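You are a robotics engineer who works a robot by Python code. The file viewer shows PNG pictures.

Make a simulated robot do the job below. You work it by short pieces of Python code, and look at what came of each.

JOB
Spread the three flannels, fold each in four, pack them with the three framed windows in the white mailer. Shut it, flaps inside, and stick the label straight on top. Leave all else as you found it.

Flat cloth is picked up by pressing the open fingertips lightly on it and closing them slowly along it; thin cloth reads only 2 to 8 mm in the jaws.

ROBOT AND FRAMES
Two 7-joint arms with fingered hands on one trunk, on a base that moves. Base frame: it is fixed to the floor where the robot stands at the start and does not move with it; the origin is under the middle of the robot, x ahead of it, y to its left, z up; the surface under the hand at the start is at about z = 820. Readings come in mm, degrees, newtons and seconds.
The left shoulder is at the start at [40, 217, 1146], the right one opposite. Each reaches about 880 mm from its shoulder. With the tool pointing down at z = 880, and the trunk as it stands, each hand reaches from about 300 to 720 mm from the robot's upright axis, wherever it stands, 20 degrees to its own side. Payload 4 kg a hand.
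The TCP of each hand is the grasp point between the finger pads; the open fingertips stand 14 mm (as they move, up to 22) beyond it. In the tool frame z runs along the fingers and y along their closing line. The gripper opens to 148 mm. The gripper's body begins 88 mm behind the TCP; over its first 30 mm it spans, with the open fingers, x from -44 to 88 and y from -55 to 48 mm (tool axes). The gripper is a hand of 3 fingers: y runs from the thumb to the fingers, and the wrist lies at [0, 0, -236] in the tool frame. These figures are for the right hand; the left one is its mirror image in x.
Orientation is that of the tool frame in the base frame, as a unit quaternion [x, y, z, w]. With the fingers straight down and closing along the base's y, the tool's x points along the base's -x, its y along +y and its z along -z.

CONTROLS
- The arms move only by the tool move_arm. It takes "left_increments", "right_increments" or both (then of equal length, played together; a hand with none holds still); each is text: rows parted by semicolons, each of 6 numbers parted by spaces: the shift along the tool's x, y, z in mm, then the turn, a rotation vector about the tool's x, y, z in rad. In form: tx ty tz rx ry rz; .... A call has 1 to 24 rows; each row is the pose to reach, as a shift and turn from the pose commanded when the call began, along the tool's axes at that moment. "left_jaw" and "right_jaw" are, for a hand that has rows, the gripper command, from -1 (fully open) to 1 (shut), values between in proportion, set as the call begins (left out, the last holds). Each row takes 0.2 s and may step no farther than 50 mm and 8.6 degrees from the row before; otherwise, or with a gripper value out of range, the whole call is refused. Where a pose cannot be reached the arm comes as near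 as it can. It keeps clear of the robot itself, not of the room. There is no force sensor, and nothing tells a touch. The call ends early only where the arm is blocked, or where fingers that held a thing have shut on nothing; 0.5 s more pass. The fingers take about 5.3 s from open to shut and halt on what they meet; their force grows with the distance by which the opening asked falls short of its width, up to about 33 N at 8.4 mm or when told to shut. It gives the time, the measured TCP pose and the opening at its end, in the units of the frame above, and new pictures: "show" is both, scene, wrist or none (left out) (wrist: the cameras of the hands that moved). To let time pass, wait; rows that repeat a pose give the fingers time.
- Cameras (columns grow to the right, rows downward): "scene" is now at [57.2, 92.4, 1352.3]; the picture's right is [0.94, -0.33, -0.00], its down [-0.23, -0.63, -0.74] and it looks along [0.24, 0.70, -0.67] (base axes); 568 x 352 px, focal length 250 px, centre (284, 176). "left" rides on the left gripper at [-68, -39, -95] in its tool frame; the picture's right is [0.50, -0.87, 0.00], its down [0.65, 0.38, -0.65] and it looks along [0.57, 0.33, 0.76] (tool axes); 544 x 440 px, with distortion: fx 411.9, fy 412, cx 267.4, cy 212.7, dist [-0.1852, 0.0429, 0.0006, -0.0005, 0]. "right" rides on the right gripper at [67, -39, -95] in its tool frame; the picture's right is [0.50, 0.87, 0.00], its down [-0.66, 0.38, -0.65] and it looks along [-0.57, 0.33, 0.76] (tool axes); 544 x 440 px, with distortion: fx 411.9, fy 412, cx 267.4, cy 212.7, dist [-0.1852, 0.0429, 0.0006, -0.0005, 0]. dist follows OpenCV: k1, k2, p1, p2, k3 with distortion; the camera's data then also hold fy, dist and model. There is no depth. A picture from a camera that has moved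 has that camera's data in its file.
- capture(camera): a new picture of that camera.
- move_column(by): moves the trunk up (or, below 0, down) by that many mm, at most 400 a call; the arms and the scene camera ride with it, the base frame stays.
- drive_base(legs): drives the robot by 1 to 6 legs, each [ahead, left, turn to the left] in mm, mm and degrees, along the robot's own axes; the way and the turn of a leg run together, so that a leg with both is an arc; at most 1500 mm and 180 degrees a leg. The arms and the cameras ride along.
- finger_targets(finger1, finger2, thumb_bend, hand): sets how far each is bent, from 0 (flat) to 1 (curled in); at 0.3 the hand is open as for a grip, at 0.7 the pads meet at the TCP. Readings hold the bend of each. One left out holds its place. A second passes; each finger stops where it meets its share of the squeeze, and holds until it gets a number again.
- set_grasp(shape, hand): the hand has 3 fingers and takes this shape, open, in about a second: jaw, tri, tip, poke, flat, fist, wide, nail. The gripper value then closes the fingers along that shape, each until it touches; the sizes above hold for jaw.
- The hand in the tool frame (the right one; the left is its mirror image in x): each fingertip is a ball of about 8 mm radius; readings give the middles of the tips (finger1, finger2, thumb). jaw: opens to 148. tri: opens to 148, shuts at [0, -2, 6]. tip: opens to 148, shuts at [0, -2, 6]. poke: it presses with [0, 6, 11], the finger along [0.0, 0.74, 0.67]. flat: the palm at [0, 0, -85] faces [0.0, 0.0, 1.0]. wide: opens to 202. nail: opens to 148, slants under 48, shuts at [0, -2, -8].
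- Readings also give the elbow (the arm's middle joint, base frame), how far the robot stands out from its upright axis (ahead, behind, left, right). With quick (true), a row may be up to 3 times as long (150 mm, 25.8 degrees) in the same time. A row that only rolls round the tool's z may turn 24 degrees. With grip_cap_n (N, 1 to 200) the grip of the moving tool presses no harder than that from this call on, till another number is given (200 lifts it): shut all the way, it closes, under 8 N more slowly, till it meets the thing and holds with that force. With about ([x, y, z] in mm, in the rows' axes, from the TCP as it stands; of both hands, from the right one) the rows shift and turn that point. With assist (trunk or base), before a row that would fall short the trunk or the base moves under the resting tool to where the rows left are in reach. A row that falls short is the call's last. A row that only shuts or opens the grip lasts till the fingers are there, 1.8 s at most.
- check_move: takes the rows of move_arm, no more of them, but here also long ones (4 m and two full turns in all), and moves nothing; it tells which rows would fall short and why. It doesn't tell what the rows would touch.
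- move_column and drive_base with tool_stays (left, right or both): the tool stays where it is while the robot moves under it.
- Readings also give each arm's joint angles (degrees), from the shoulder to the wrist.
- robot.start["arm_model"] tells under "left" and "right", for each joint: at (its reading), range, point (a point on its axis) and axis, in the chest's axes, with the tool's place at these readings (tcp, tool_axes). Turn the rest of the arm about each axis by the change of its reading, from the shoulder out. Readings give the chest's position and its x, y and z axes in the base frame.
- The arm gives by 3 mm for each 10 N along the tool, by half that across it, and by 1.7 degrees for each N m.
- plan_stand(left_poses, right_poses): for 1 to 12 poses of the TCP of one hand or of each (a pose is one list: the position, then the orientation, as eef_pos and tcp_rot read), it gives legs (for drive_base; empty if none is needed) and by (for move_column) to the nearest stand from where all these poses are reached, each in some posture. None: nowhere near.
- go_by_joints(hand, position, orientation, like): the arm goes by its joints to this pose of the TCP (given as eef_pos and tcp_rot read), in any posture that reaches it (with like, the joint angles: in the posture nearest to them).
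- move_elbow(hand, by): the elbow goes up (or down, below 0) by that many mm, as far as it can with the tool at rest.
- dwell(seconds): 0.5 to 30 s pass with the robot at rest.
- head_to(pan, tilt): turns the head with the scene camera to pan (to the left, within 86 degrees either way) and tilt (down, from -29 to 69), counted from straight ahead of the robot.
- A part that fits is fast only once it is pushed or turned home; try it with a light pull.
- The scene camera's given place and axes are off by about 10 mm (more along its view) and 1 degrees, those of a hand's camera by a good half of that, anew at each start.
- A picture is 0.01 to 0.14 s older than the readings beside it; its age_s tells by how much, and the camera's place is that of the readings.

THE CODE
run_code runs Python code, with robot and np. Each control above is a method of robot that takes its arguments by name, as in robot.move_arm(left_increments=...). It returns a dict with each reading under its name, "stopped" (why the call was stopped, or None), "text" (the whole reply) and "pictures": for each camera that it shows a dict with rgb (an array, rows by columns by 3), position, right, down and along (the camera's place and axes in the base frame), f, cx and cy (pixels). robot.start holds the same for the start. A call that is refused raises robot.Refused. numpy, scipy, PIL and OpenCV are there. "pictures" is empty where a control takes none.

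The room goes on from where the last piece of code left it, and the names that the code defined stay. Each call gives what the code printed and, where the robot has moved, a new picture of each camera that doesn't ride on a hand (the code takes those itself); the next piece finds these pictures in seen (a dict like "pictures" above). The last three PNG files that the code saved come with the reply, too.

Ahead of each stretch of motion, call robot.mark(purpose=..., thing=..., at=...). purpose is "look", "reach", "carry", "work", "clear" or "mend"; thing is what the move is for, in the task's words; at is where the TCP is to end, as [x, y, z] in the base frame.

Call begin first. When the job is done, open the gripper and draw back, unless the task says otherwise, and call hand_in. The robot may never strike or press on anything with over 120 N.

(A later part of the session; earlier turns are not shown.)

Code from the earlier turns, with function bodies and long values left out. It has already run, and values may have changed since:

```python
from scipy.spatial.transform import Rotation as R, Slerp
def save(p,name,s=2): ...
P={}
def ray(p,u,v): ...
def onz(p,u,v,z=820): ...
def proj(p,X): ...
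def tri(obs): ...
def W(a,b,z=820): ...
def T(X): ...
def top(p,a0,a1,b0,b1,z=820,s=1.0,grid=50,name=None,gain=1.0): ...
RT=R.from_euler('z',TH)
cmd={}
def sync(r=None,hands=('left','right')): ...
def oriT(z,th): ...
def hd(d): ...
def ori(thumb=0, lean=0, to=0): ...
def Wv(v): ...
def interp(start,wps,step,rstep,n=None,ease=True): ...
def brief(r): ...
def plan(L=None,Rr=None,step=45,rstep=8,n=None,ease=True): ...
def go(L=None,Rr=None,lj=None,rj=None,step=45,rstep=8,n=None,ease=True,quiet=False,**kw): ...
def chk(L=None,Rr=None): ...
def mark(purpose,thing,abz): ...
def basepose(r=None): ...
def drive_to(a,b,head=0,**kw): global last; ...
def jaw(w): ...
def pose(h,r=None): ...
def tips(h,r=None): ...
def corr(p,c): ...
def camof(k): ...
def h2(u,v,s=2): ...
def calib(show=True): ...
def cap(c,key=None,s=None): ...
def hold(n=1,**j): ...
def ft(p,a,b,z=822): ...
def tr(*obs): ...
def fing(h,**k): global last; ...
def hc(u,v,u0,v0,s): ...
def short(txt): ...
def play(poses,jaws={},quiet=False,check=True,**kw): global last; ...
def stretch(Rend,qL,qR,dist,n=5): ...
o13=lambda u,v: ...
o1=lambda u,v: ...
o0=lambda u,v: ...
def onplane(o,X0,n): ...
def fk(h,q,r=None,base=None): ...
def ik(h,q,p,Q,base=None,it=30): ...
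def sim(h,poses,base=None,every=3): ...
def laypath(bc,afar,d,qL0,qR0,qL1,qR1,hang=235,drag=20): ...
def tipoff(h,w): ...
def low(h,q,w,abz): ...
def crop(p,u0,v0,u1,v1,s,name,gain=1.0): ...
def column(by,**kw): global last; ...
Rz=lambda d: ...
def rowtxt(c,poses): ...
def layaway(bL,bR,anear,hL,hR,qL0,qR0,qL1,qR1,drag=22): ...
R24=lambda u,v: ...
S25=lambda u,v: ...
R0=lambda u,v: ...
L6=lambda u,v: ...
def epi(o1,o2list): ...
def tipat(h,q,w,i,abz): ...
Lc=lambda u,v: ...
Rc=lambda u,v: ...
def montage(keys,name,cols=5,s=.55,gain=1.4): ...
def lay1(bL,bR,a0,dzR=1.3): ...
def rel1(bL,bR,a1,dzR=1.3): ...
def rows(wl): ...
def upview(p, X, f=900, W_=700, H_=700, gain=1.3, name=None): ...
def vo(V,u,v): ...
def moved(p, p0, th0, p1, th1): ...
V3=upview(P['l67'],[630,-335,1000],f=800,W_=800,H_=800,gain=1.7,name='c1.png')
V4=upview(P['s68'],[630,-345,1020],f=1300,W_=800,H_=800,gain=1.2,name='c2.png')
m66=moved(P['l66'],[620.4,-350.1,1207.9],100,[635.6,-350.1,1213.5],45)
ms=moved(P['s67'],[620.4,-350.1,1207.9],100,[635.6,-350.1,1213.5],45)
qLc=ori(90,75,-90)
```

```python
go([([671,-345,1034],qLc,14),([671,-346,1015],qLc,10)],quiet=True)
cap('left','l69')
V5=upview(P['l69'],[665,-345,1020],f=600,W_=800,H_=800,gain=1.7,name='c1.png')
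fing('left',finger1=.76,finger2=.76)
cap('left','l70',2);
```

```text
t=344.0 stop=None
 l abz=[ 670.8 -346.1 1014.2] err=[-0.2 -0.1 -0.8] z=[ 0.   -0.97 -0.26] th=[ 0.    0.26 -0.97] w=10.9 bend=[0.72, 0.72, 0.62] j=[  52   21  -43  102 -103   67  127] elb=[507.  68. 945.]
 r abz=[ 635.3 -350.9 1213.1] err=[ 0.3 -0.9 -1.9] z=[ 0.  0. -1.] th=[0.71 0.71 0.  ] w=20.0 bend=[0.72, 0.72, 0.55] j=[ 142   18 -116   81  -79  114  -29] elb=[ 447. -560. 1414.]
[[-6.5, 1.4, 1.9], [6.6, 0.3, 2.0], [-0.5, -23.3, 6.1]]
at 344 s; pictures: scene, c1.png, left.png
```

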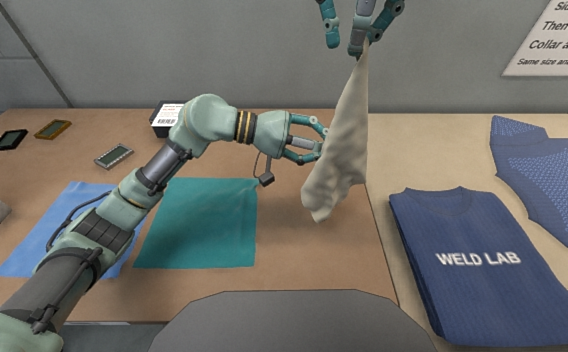

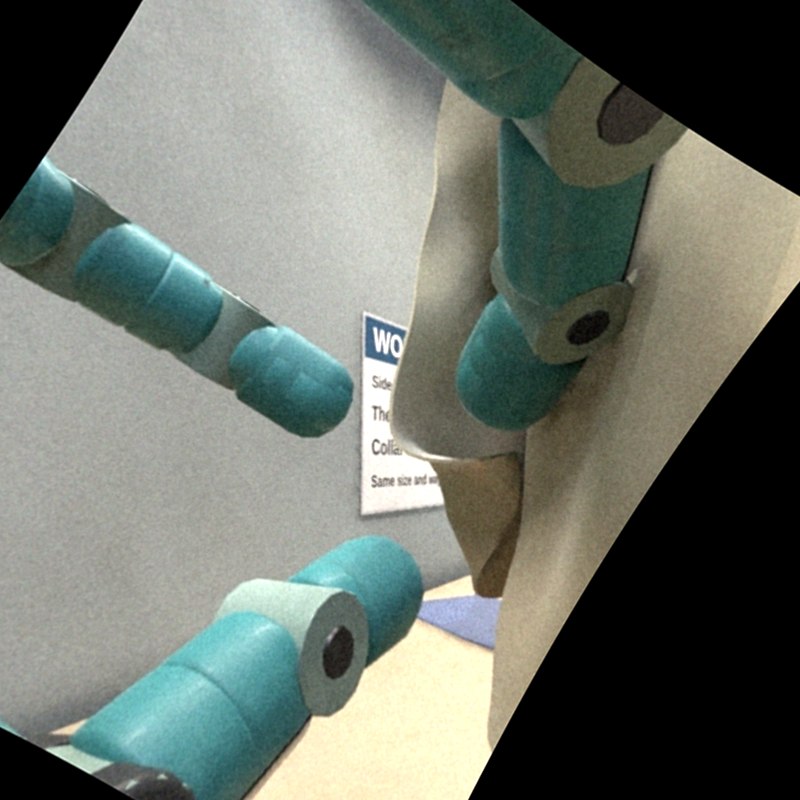

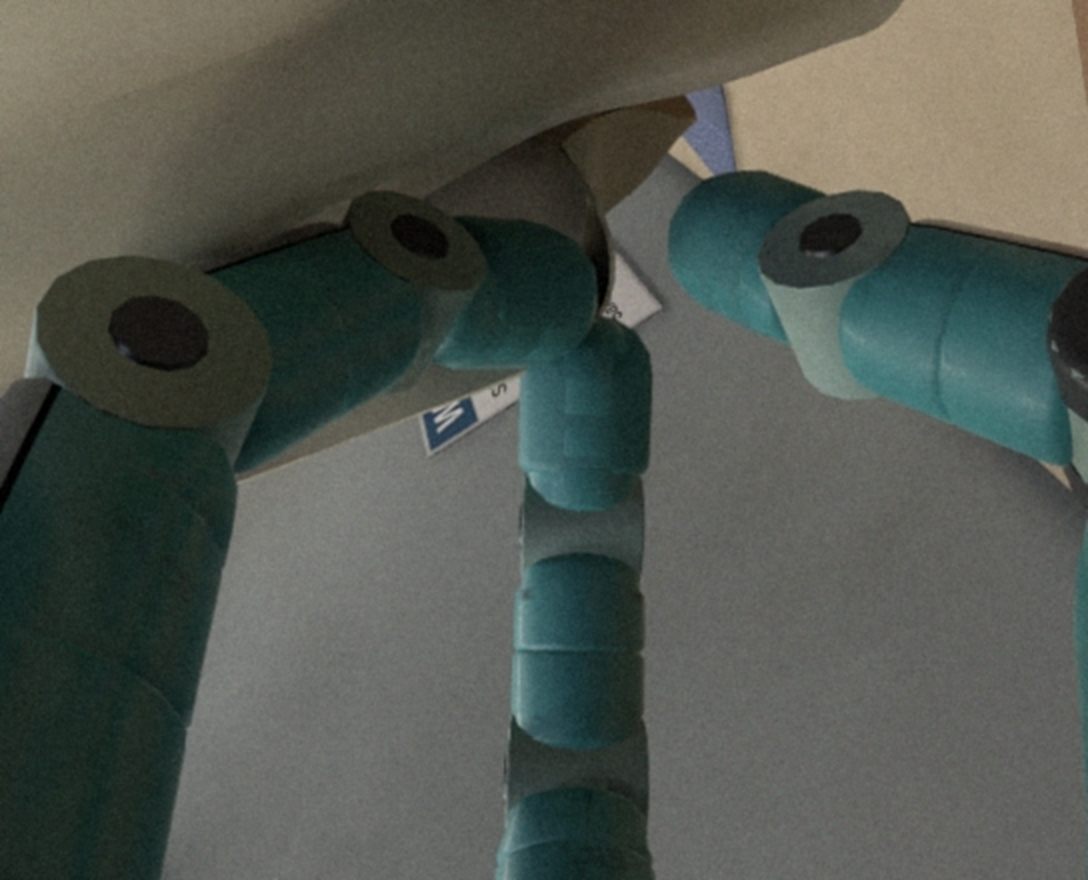

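```python
go([([671,-346,1015],qLc)],lj=jaw(30),n=3,quiet=True)
go([([671,-358,1012],qLc,10)],quiet=True)
cap('left','l71')
V5=upview(P['l71'],[665,-355,1020],f=600,W_=800,H_=800,gain=1.7,name='c1.png')
fing('left',finger1=.76,finger2=.76)
cap('left','l72',2);
```

```text
t=348.9 stop=None
 l abz=[ 670.3 -358.2 1011.4] err=[-0.7 -0.2 -0.6] z=[ 0.   -0.97 -0.26] th=[ 0.    0.26 -0.97] w=9.1 bend=[0.72, 0.72, 0.62] j=[  52   20  -44  101 -104   67  128] elb=[509.  60. 944.]
 r abz=[ 635.3 -351.  1213.1] err=[ 0.3 -1.  -1.9] z=[ 0.  0. -1.] th=[0.71 0.71 0.  ] w=20.0 bend=[0.72, 0.72, 0.55] j=[ 142   18 -116   81  -79  114  -29] elb=[ 447. -560. 1414.]
[[-7.1, -0.4, 1.3], [6.6, 1.2, 3.2], [0.0, -23.1, 6.6]]
at 349 s; pictures: scene, c1.png, left.png
```

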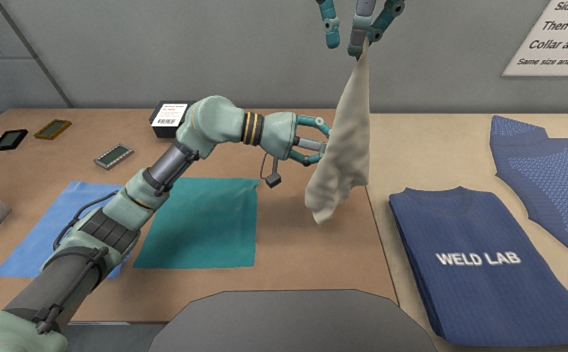

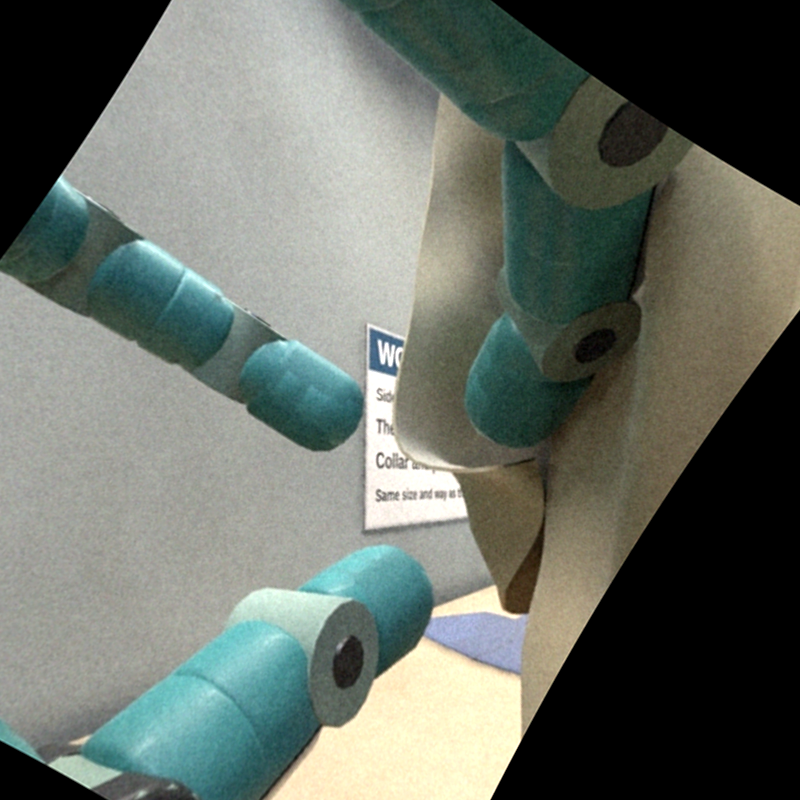

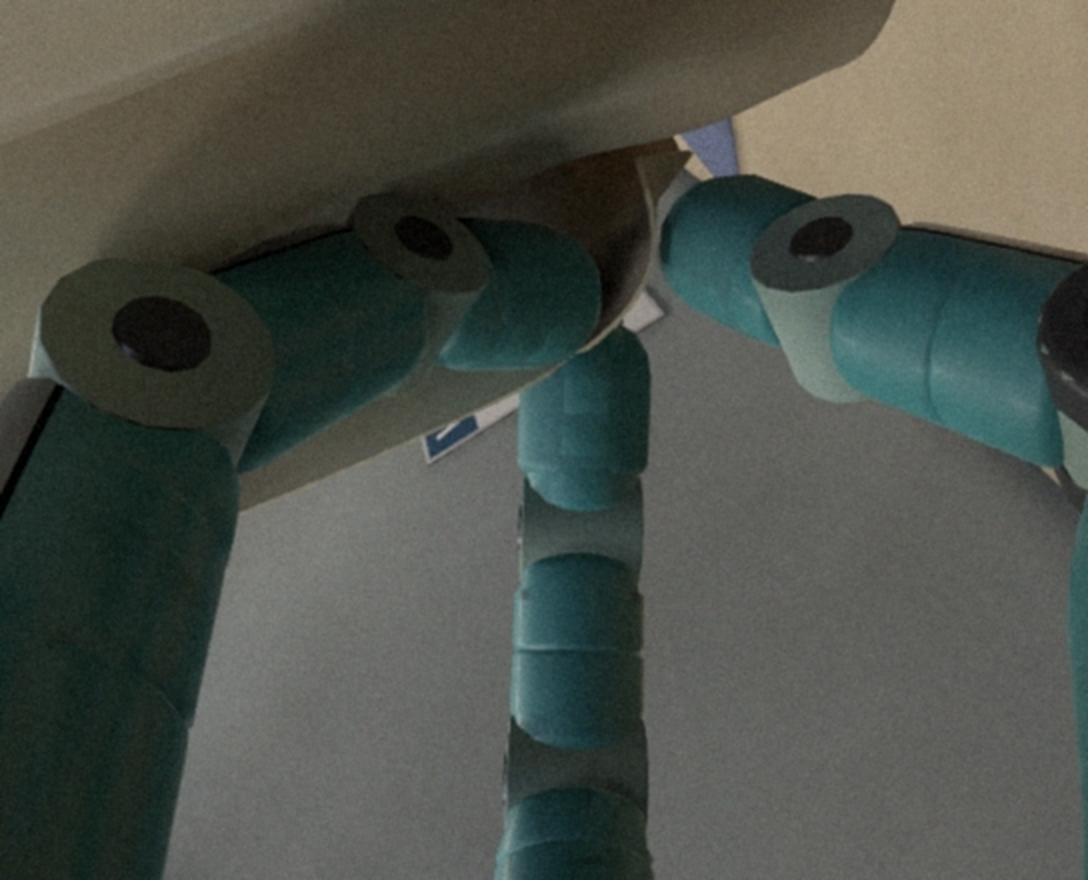

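```python
r0=T(cmd['right'][0]); l0=T(cmd['left'][0]); d0=l0-r0; L0=np.linalg.norm(d0); print(L0,d0)
sL=Slerp([0,1],R.concatenate([cmd['left'][1],ori(0,10,-90)])); n=19
pp={'left':[],'right':[]}
for s in np.linspace(0,1,n+1)[1:]:
    e=s*s*(3-2*s)*.25+.75*s
    ph=np.arctan2(d0[0],-d0[2])*(1-e)+np.pi/2*e
    r=r0+(np.array([505,-340,1105])-r0)*e
    L=L0-3-8*np.sin(np.pi*e)
    pp['right'].append((Wv(r),ori(45+130*e,8*e,30))); pp['left'].append((Wv(r+[L*np.sin(ph),d0[1]*(1-e)+25*np.sin(np.pi*e),-L*np.cos(ph)]),sL(e)))
sim('left',pp['left'],every=4); sim('right',pp['right'],every=4)
r=robot.check_move(**{h+'_increments':rowtxt(cmd[h],pp[h]) for h in pp}); print(r['text'])
```

```text
206.3225629929989 [  36.   -8. -203.]
l 0 [ 676. -354. 1014.] q [  55   20  -45   96 -100   70  120] e0 elb [519.  58. 959.] wr [ 685. -129. 1083.]
l 4 [ 700. -337. 1016.] q [ 68  19 -53  81 -96  85  92] e0 elb [ 554.   49. 1029.] wr [ 741. -134. 1129.]
l 8 [ 718. -325. 1032.] q [ 83  14 -64  67 -98 100  65] e0 elb [ 578.   18. 1113.] wr [ 774. -164. 1195.]
l 12 [ 724. -325. 1059.] q [  96    8  -76   59 -102  110   43] e0 elb [ 582.  -25. 1188.] wr [ 770. -217. 1263.]
l 16 [ 716. -335. 1090.] q [ 106    3  -83   59 -107  115   30] e0 elb [ 570.  -60. 1245.] wr [ 733. -275. 1318.]
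l 18 [ 708. -340. 1105.] q [ 109    1  -86   61 -109  115   26] e0 elb [ 562.  -72. 1267.] wr [ 708. -299. 1337.]
r 0 [ 630. -350. 1210.] q [ 141   17 -115   82  -79  113  -33] e0 elb [ 450. -562. 1411.] wr [ 628. -350. 1446.]
r 4 [ 604. -348. 1189.] q [ 140   22 -111   93  -80  107  -48] e0 elb [ 448. -588. 1403.] wr [ 597. -352. 1424.]
r 8 [ 574. -345. 1163.] q [ 138   25 -106  104  -81  102  -66] e0 elb [ 449. -610. 1392.] wr [ 560. -353. 1399.]
r 12 [ 543. -343. 1138.] q [ 136   28 -102  115  -82   97  -85] e0 elb [ 452. -625. 1380.] wr [ 523. -355. 1372.]
r 16 [ 516. -341. 1115.] q [ 134   29  -99  124  -84   93 -102] e0 elb [ 456. -632. 1371.] wr [ 490. -356. 1348.]
r 18 [ 505. -340. 1105.] q [ 134   30  -98  127  -85   91 -109] e0 elb [ 458. -634. 1368.] wr [ 477. -356. 1338.]
every row is in reach
left fingertips at the last pose, as now bent (base frame): [[782.0, -15.0, 1101.0], [788.0, -27.0, 1103.0], [807.0, -12.0, 1099.0]]
right fingertips at the last pose, as now bent (base frame): [[596.0, -97.0, 1101.0], [604.0, -109.0, 1101.0], [567.0, -114.0, 1093.0]]
at 350 s; pictures: scene
```

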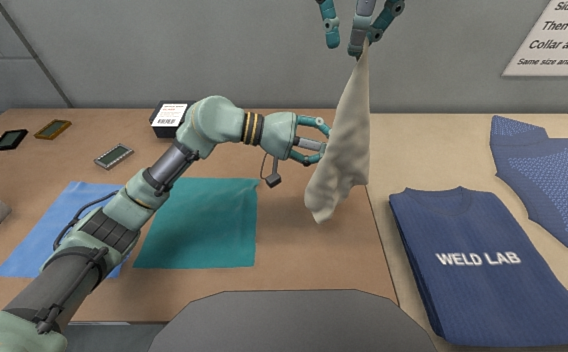

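```python
for h in pp:
    pp[h]=[(p_+[0,0,25*np.sin(np.pi*(i+1)/n)],q_) for i,(p_,q_) in enumerate(pp[h])]
mark('mend','cream flannel: hang it flat from two corners',[708,-340,1105])
play(pp)
cap('left','l73',2);cap('right','r73',2);cap('scene','s70',2);
```

```text
t=355.0 stop=None
 l abz=[ 707.8 -340.5 1104.2] err=[-0.5 -0.5 -0.8] z=[-0.   -0.17 -0.98] th=[ 1.  0. -0.] w=8.1 bend=[0.72, 0.72, 0.62] j=[ 110    1  -86   63 -108  115   27] elb=[ 560.  -68. 1270.]
 r abz=[ 505.4 -339.8 1103.4] err=[ 0.4  0.2 -1.6] z=[ 0.12  0.07 -0.99] th=[-0.99  0.09 -0.12] w=19.5 bend=[0.72, 0.72, 0.55] j=[ 134   30  -97  128  -85   91 -108] elb=[ 457. -633. 1369.]
at 356 s; pictures: scene, left.png, right.png, scene.png
```

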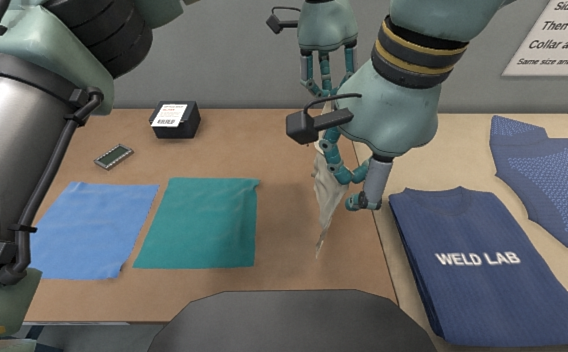

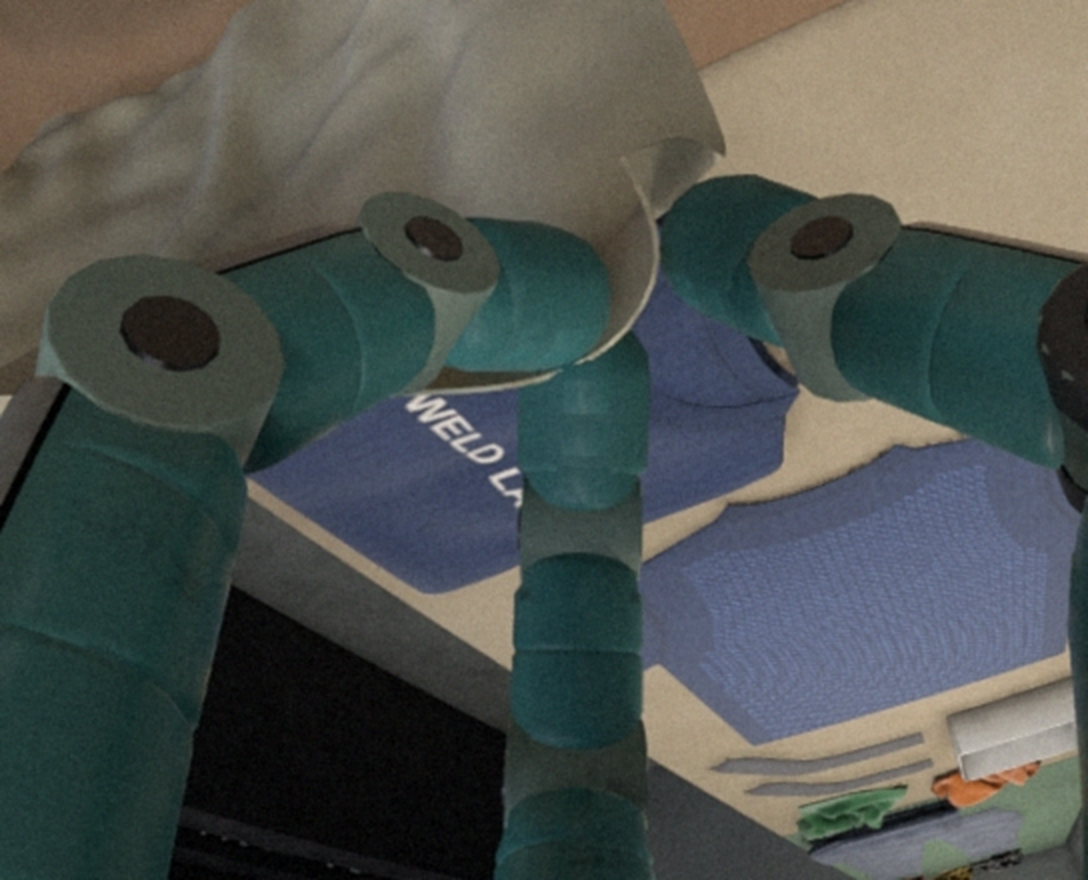

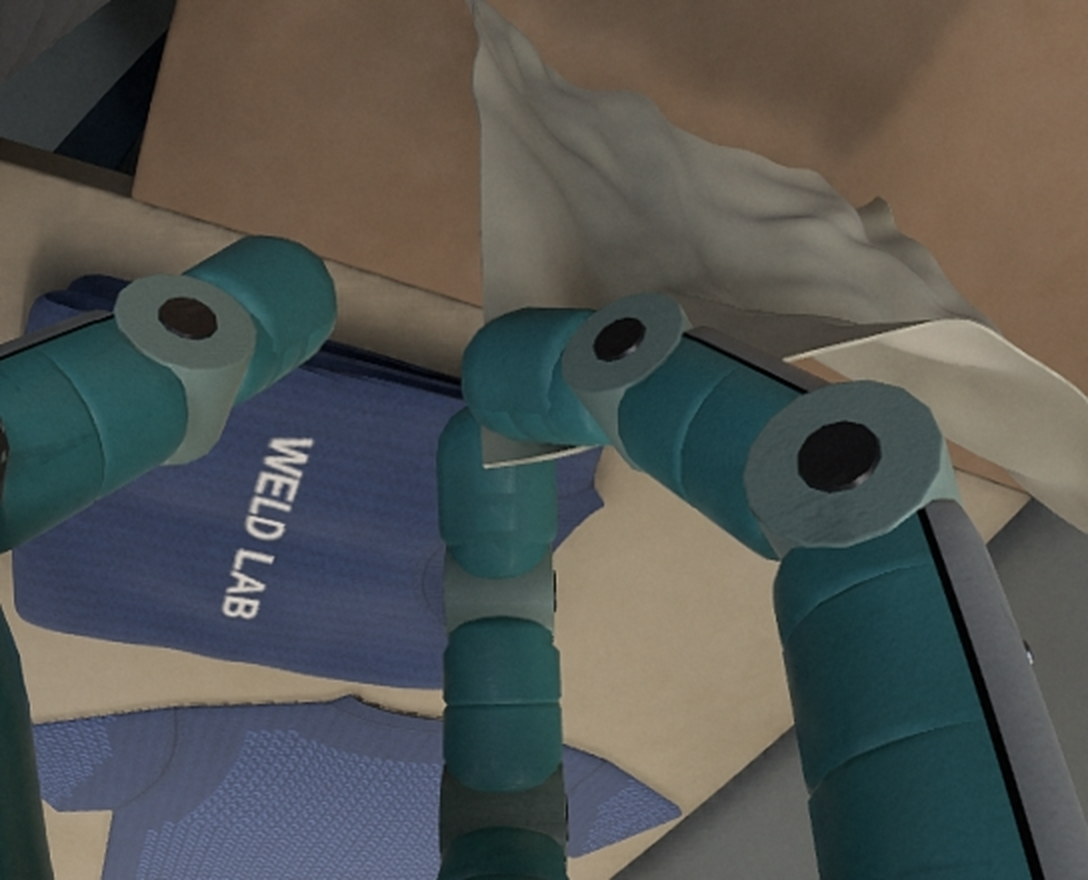

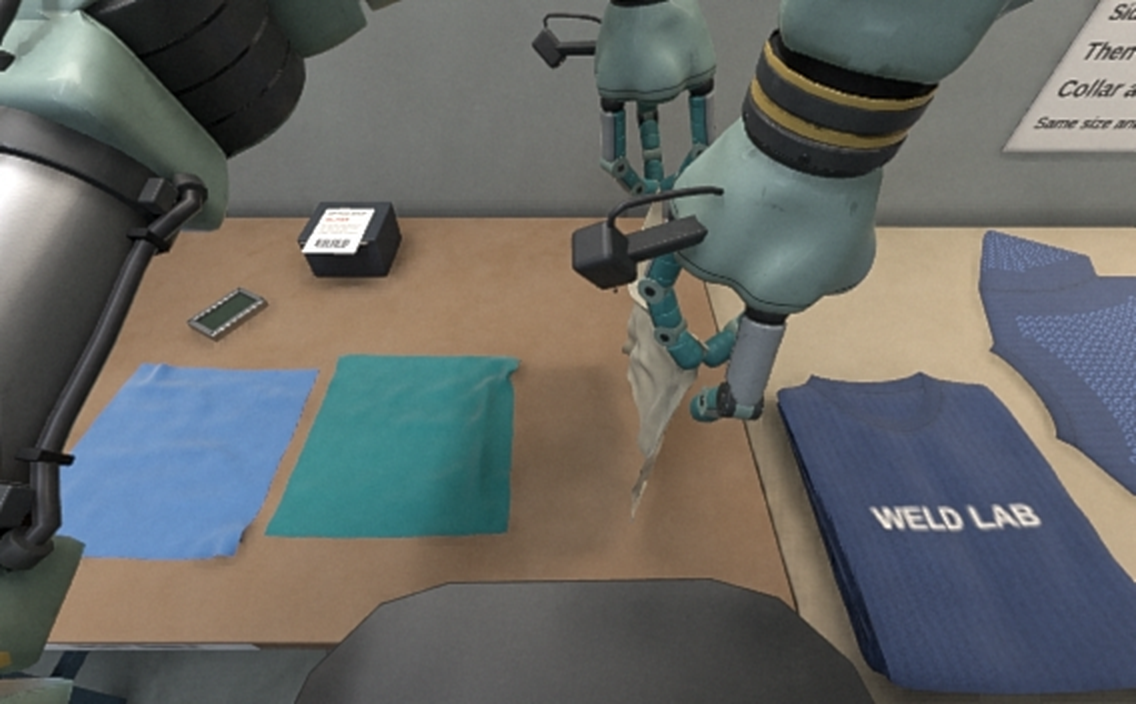

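```python
mark('carry','cream flannel: to the table front for folding',[385,-345,1100])
drive_to(40,-330)
r0=T(cmd['right'][0]); l0=T(cmd['left'][0]); print(r0,l0)
qLf=ori(0,8,0); qRf=ori(178,0,0)
go([([598,-352,1098],qLf)],[([385,-352,1099],qRf)],step=25)
cap('left','l74',2);cap('right','r74',2);cap('scene','s71',2);
```

```text
t=357.4 stop=None
 l abz=[ 570.  -415.  1105.8] err=[0. 0. 0.] z=[ 0.   -0.17 -0.99] th=[1. 0. 0.] w=8.1 bend=[0.72, 0.72, 0.62] j=[ 110    1  -86   63 -108  115   27] elb=[ 424. -141. 1270.]
 r abz=[ 367.5 -415.  1103.8] err=[0. 0. 0.] z=[ 0.13  0.07 -0.99] th=[-0.99  0.09 -0.12] w=19.5 bend=[0.72, 0.72, 0.55] j=[ 134   30  -97  129  -85   91 -108] elb=[ 321. -708. 1369.]
(array([  43.04405423, -332.35178561]), -0.1999999999999993) [600.0, 280.0, 280.0, 440.0]
[ 367.47283529 -415.00628348 1103.8       ] [ 569.96503256 -415.01309818 1105.8       ]
t=359.1 stop=None
 l abz=[ 599.7 -350.1 1097.5] err=[ 1.7  1.9 -0.5] z=[ 0.14 -0.   -0.99] th=[0.99 0.   0.14] w=8.1 bend=[0.72, 0.72, 0.62] j=[ 113    5  -93   69 -113  115   26] elb=[ 419. -113. 1286.]
 r abz=[ 386.6 -350.7 1098.5] err=[ 1.6  1.3 -0.5] z=[-0. -0. -1.] th=[-1.    0.04  0.  ] w=19.5 bend=[0.72, 0.72, 0.55] j=[ 130   17  -98  114  -82   95 -117] elb=[ 358. -626. 1370.]
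at 361 s; pictures: scene, left.png, right.png, scene.png
```

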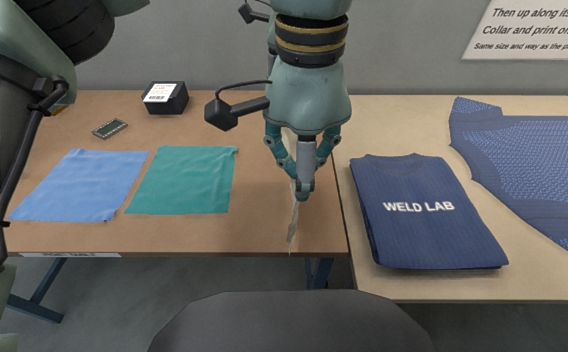

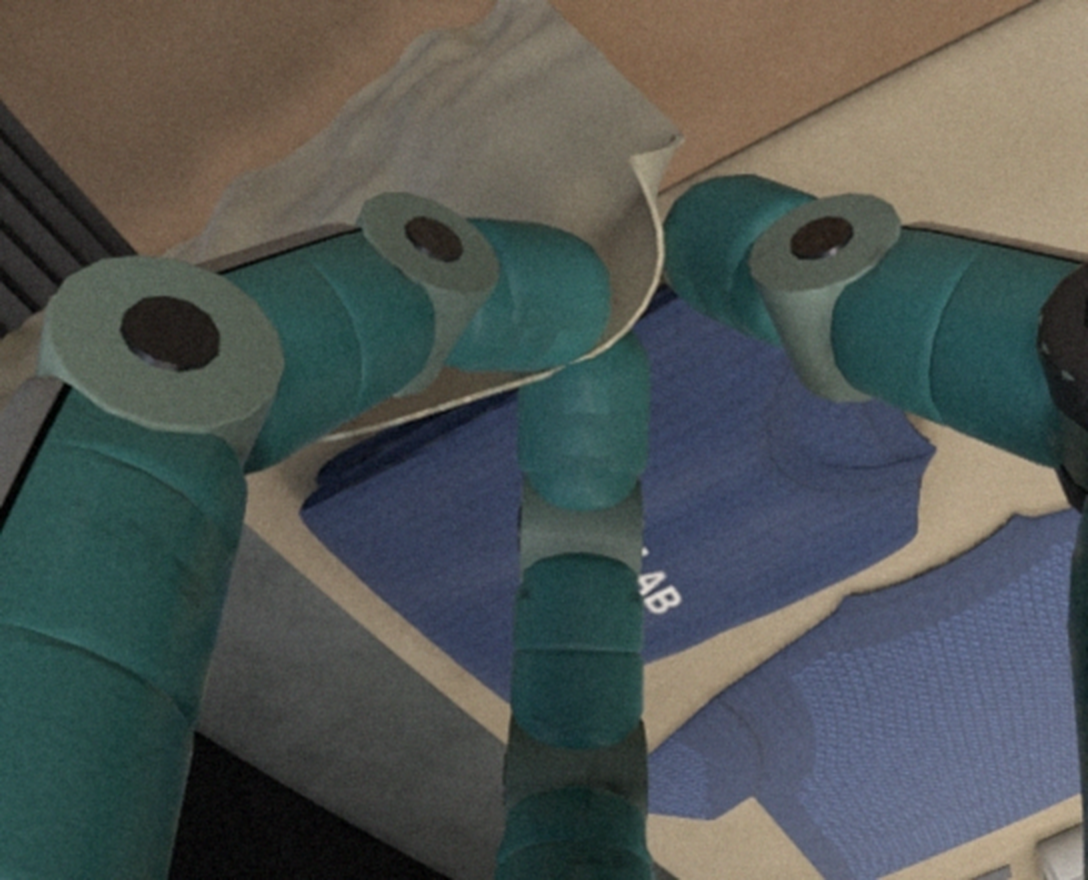

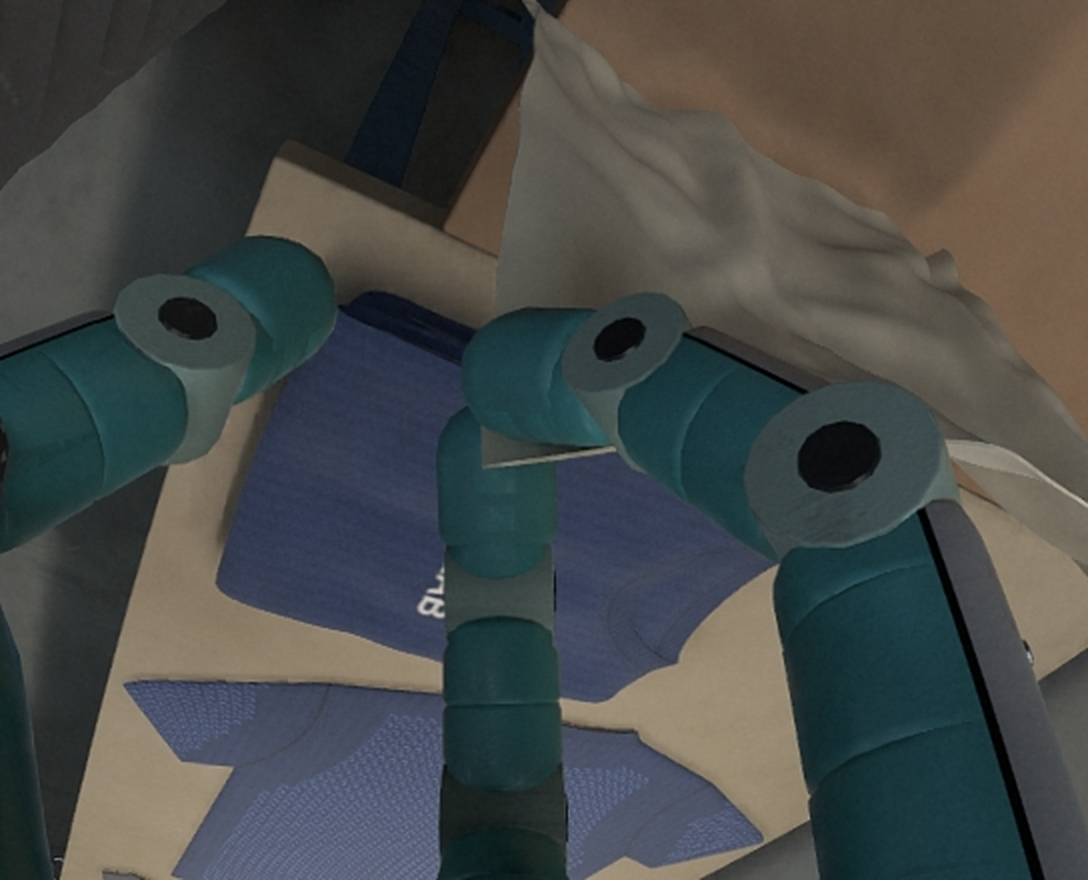

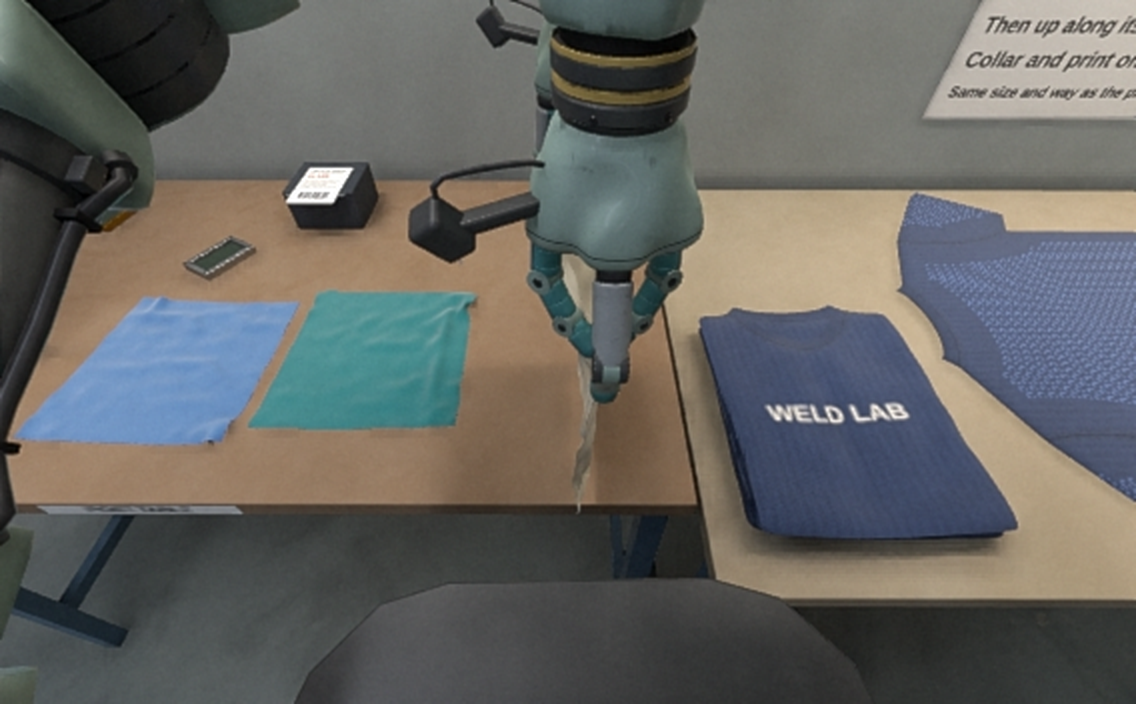

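```python
print([T(onz(P['s71'],*h2(u,v))).round().tolist() for u,v in ((100,505),(300,505),(500,505),(690,505),(718,597),(1000,600),(700,505),(745,525))])
print([T(onz(P['r74'],*h2(u,v))).round().tolist() for u,v in ((445,228),(500,120),(565,10),(275,157))])
tr((P['s71'],*h2(579,513)),(P['r74'],*h2(525,0)))
tr((P['l74'],*h2(680,140)),(P['s71'],*h2(565,262)))
```

```text
[[412.0, 183.0, 820.0], [408.0, -37.0, 820.0], [403.0, -256.0, 820.0], [399.0, -464.0, 820.0], [305.0, -474.0, 820.0], [297.0, -745.0, 820.0], [399.0, -475.0, 820.0], [375.0, -518.0, 820.0]]
[[401.0, -466.0, 820.0], [401.0, -404.0, 820.0], [404.0, -346.0, 820.0], [313.0, -467.0, 820.0]]
[ 384.3 -344.   840.6] [[1.0, -0.6], [0.1, -2.9]]
[ 625.8 -353.5  993.3] [[-39.6, -36.1], [9.4, -5.9]]
at 361 s; pictures: none, as the robot has not moved
```

```python
b0=-368
prof=[(0,1080,15),(14,1062,18),(70,1022,26),(135,968,26),(172,936,22)]
Lp=[([594,b0+x,z-1],qLf,v) for x,z,v in prof]; Rp=[([376,b0+x,z],qRf,v) for x,z,v in prof]
mark('work','cream flannel: fold in half',Rp[-1][0])
go(Lp,Rp)
cap('left','l75',2);cap('right','r75',2);cap('scene','s72')
top(P['s72'],330,700,-480,-130,z=822,s=2.5,grid=50,name='c1.png');
```

```text
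t=365.4 stop=None
 l abz=[ 595.4 -195.4  933.6] err=[ 1.4  0.6 -1.4] z=[ 0.14 -0.01 -0.99] th=[0.99 0.   0.14] w=8.1 bend=[0.72, 0.72, 0.62] j=[  98   30  -97   95 -122  100   34] elb=[ 410.   42. 1184.]
 r abz=[ 377.8 -195.4  934.9] err=[ 1.8  0.6 -1.1] z=[-0. -0. -1.] th=[-1.    0.04  0.  ] w=19.5 bend=[0.72, 0.72, 0.55] j=[ 112  -10 -106  101  -94   80  -96] elb=[ 410. -455. 1271.]
at 365 s; pictures: scene, left.png, right.png, c1.png
```

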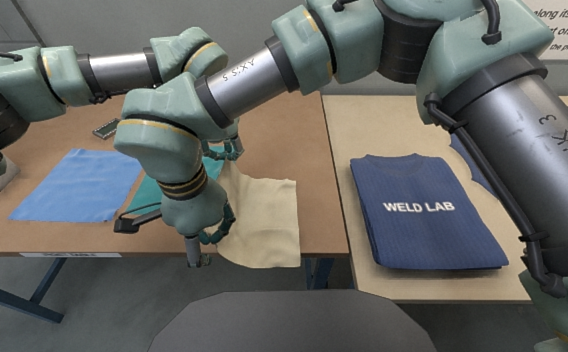

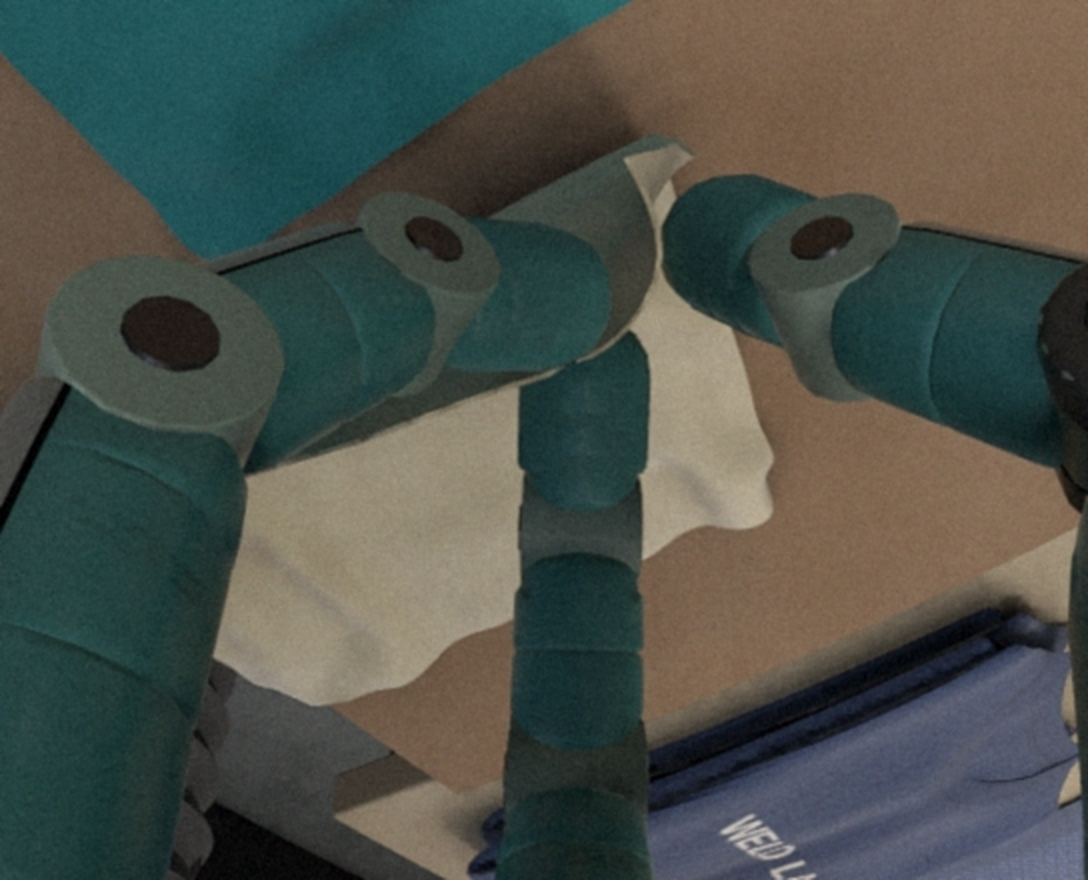

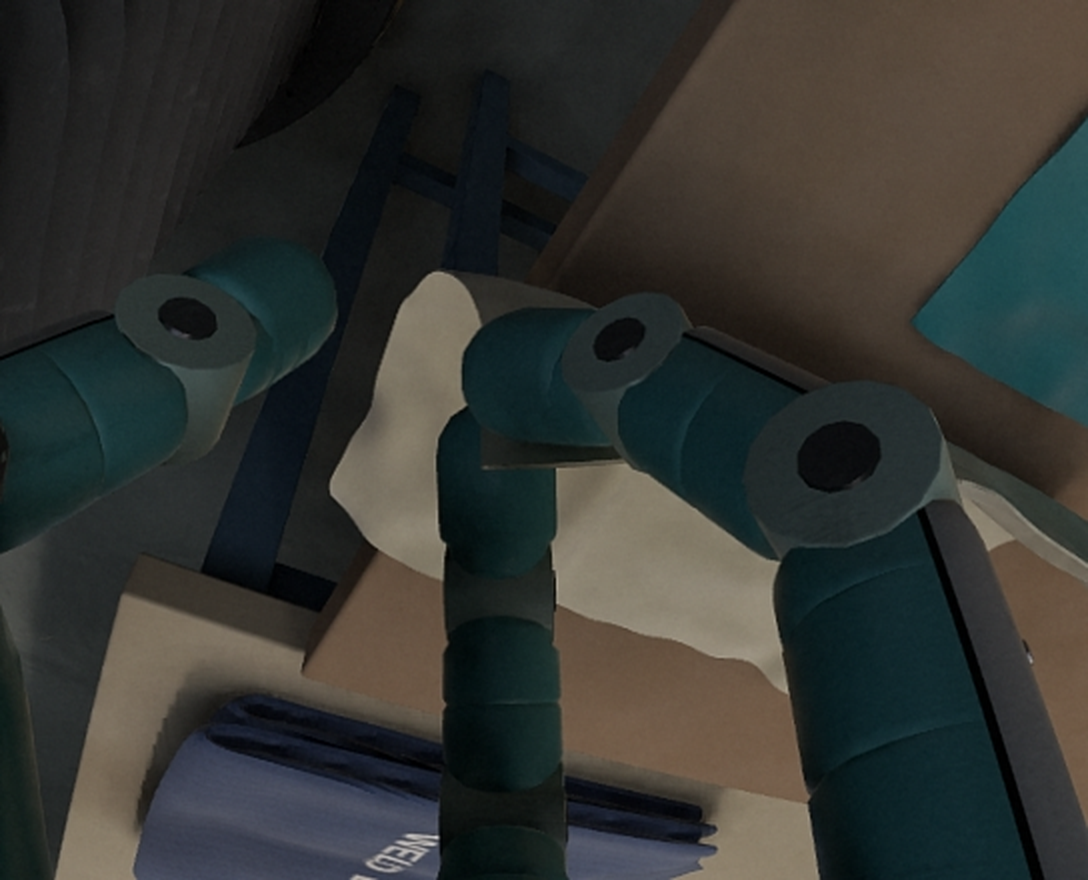

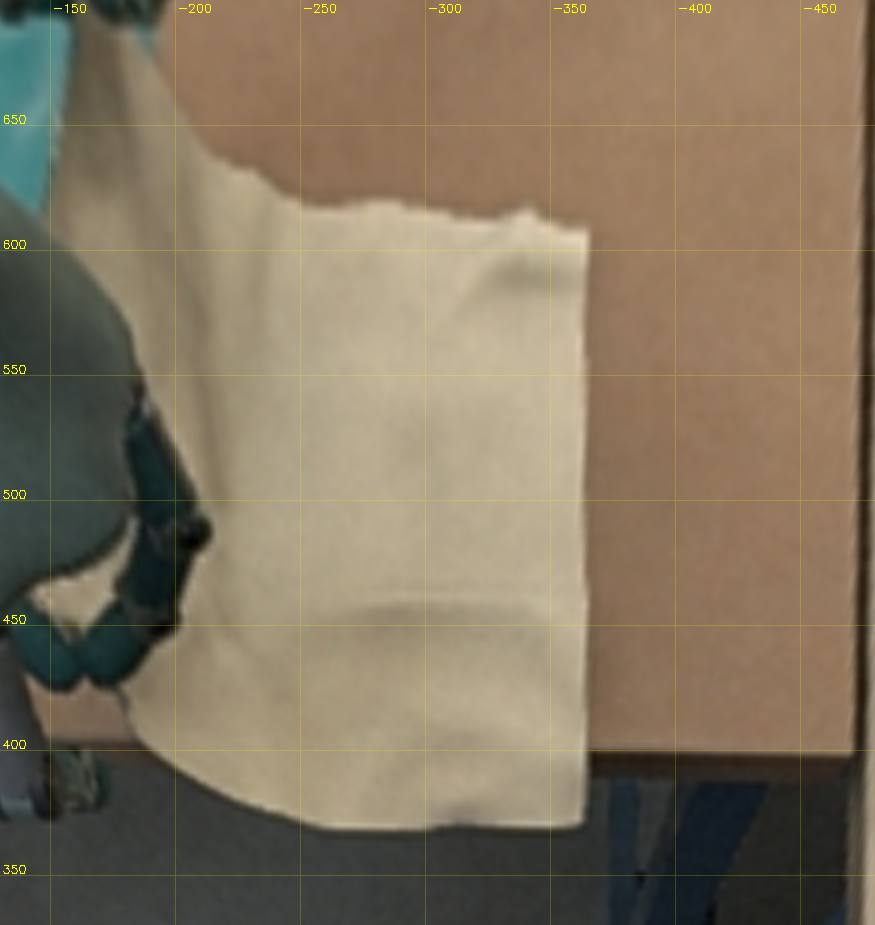

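```python
def lean(q,deg,to): return R.from_rotvec(RT.apply(np.cross([0,0,-1],hd(to)))*np.radians(deg))*q
prof=[(-220,936,3,20),(-268,926,12,24),(-312,899,22,24),(-342,866,31,20),(-357,844,35,12)]
Lp=[([592,b,z],lean(qLf,l,90),v) for b,z,l,v in prof]; Rp=[([374,b,z],lean(qRf,l,90),v) for b,z,l,v in prof]
mark('work','cream flannel: fold in half',Rp[-1][0])
go(Lp,Rp)
cap('left','l76',2);cap('right','r76',2);cap('scene','s73')
top(P['s73'],330,700,-480,-130,z=822,s=2.5,grid=50,name='c1.png');
```

```text
t=368.9 stop=None
 l abz=[ 593.1 -356.4  842.4] err=[ 1.1  0.6 -1.6] z=[ 0.14  0.57 -0.81] th=[ 0.99 -0.08  0.11] w=8.1 bend=[0.72, 0.72, 0.62] j=[  91  -20 -123   48 -127  117   26] elb=[ 415. -268. 1136.]
 r abz=[ 376.  -357.1  843.7] err=[ 2.  -0.1 -0.3] z=[-0.    0.57 -0.82] th=[-1.    0.03  0.02] w=19.5 bend=[0.72, 0.71, 0.55] j=[  90   38 -114  134 -128   45  -86] elb=[ 383. -754. 1130.]
at 369 s; pictures: scene, left.png, right.png, c1.png
```

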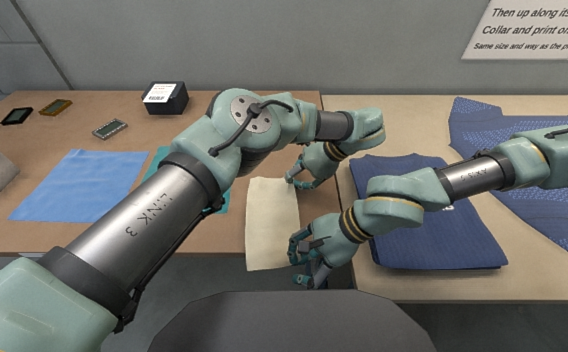

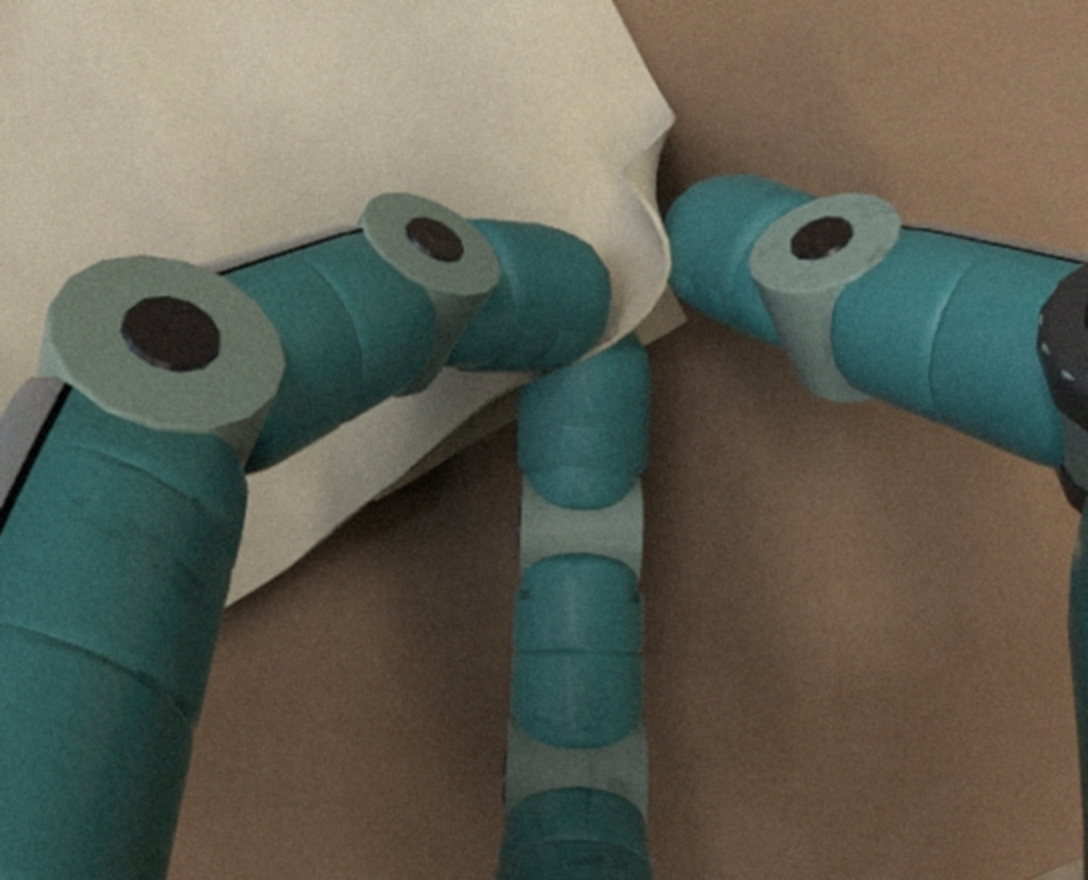

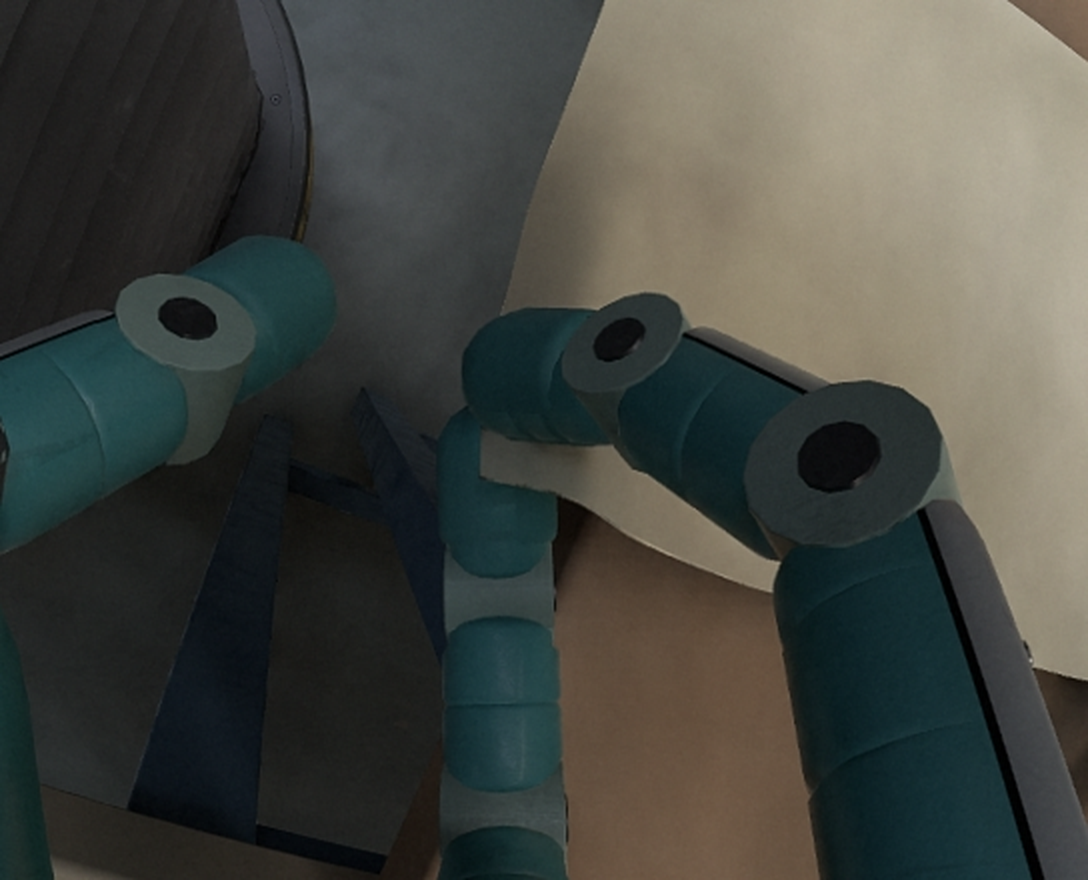

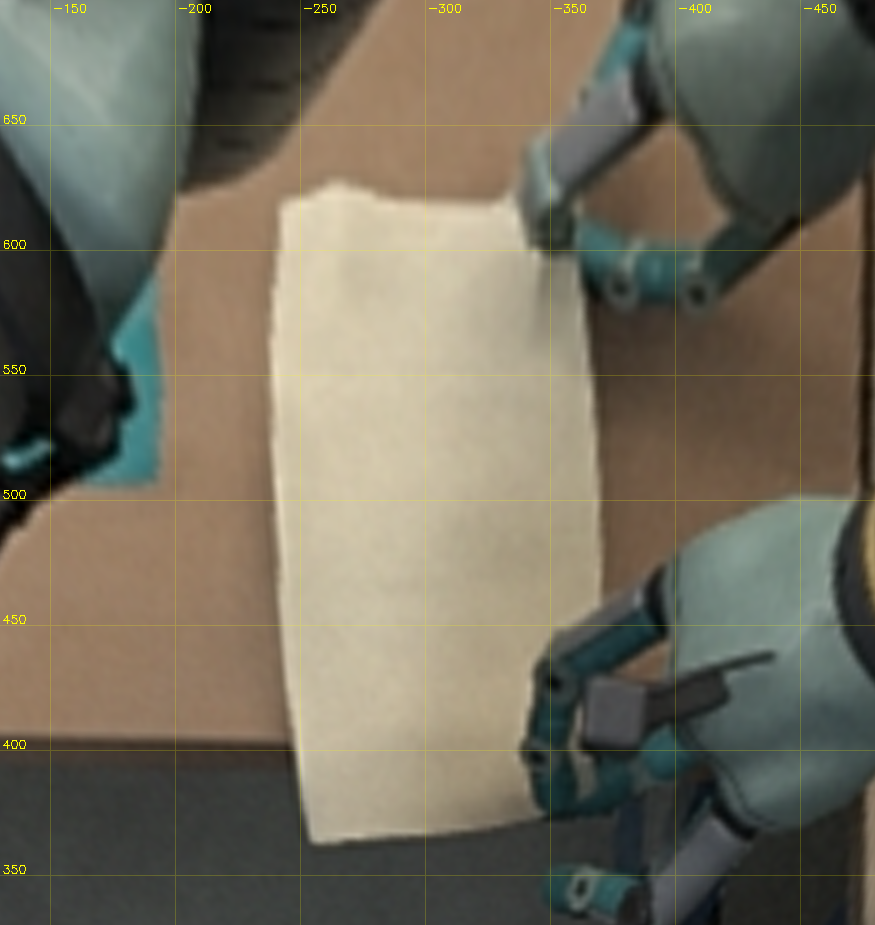

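```python
mark('clear','cream flannel',[360,-400,900])
prof=[(-362,845),(-370,848),(-379,856),(-386,872)]
play({'left':[(W(592,b,z),cmd['left'][1]) for b,z in prof],'right':[(W(374,b,z),cmd['right'][1]) for b,z in prof]},{'left':jaw(46),'right':jaw(46)},quiet=True)
def edge(h,pitch,toe=15):
    s=1 if h=='left' else -1
    z=np.array([np.cos(np.radians(toe))*np.cos(np.radians(pitch)),-s*np.sin(np.radians(toe)),-np.cos(np.radians(toe))*np.sin(np.radians(pitch))])
    return oriT(z,[0,s,0])
Lp=[([560,-330,930],ori(25,15,60)),([480,-230,950],ori(60,15,-30))]
Rp=[([370,-400,925],ori(140,25,60)),([400,-420,960],ori(80,15,40))]
go(Lp,Rp)
cap('scene','s74'); top(P['s74'],330,700,-480,-130,z=822,s=2.5,grid=50,name='c1.png');
```

```text
Traceback (most recent call last):
  File "code160", line 10, in <module>
    go(Lp,Rp)
    ~~^^^^^^^
  File "code5", line 59, in go
    return play(plan(L,Rr,step,rstep,n,ease),{'left':lj,'right':rj},quiet,**kw)
  File "code26", line 11, in play
    if short(r['text']): raise RuntimeError('NOT MOVED: '+str(short(r['text'])))
                         ^^^^^^^^^^^^^^^^^^^^^^^^^^^^^^^^^^^^^^^^^^^^^^^^^^^^^^^
RuntimeError: NOT MOVED: ['right hand would fall short: row 4, 5, 6, 7, 8, 9, 10, 11 (row 4: joint 4 at its end (1 is at the shoulder); short by 9.0 mm and 6.0 degrees; the last pose is in reach with the trunk moved by -50.0 mm; with assist the robot looks for a place from which the rows are in reach)']
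at 370 s; pictures: scene
```

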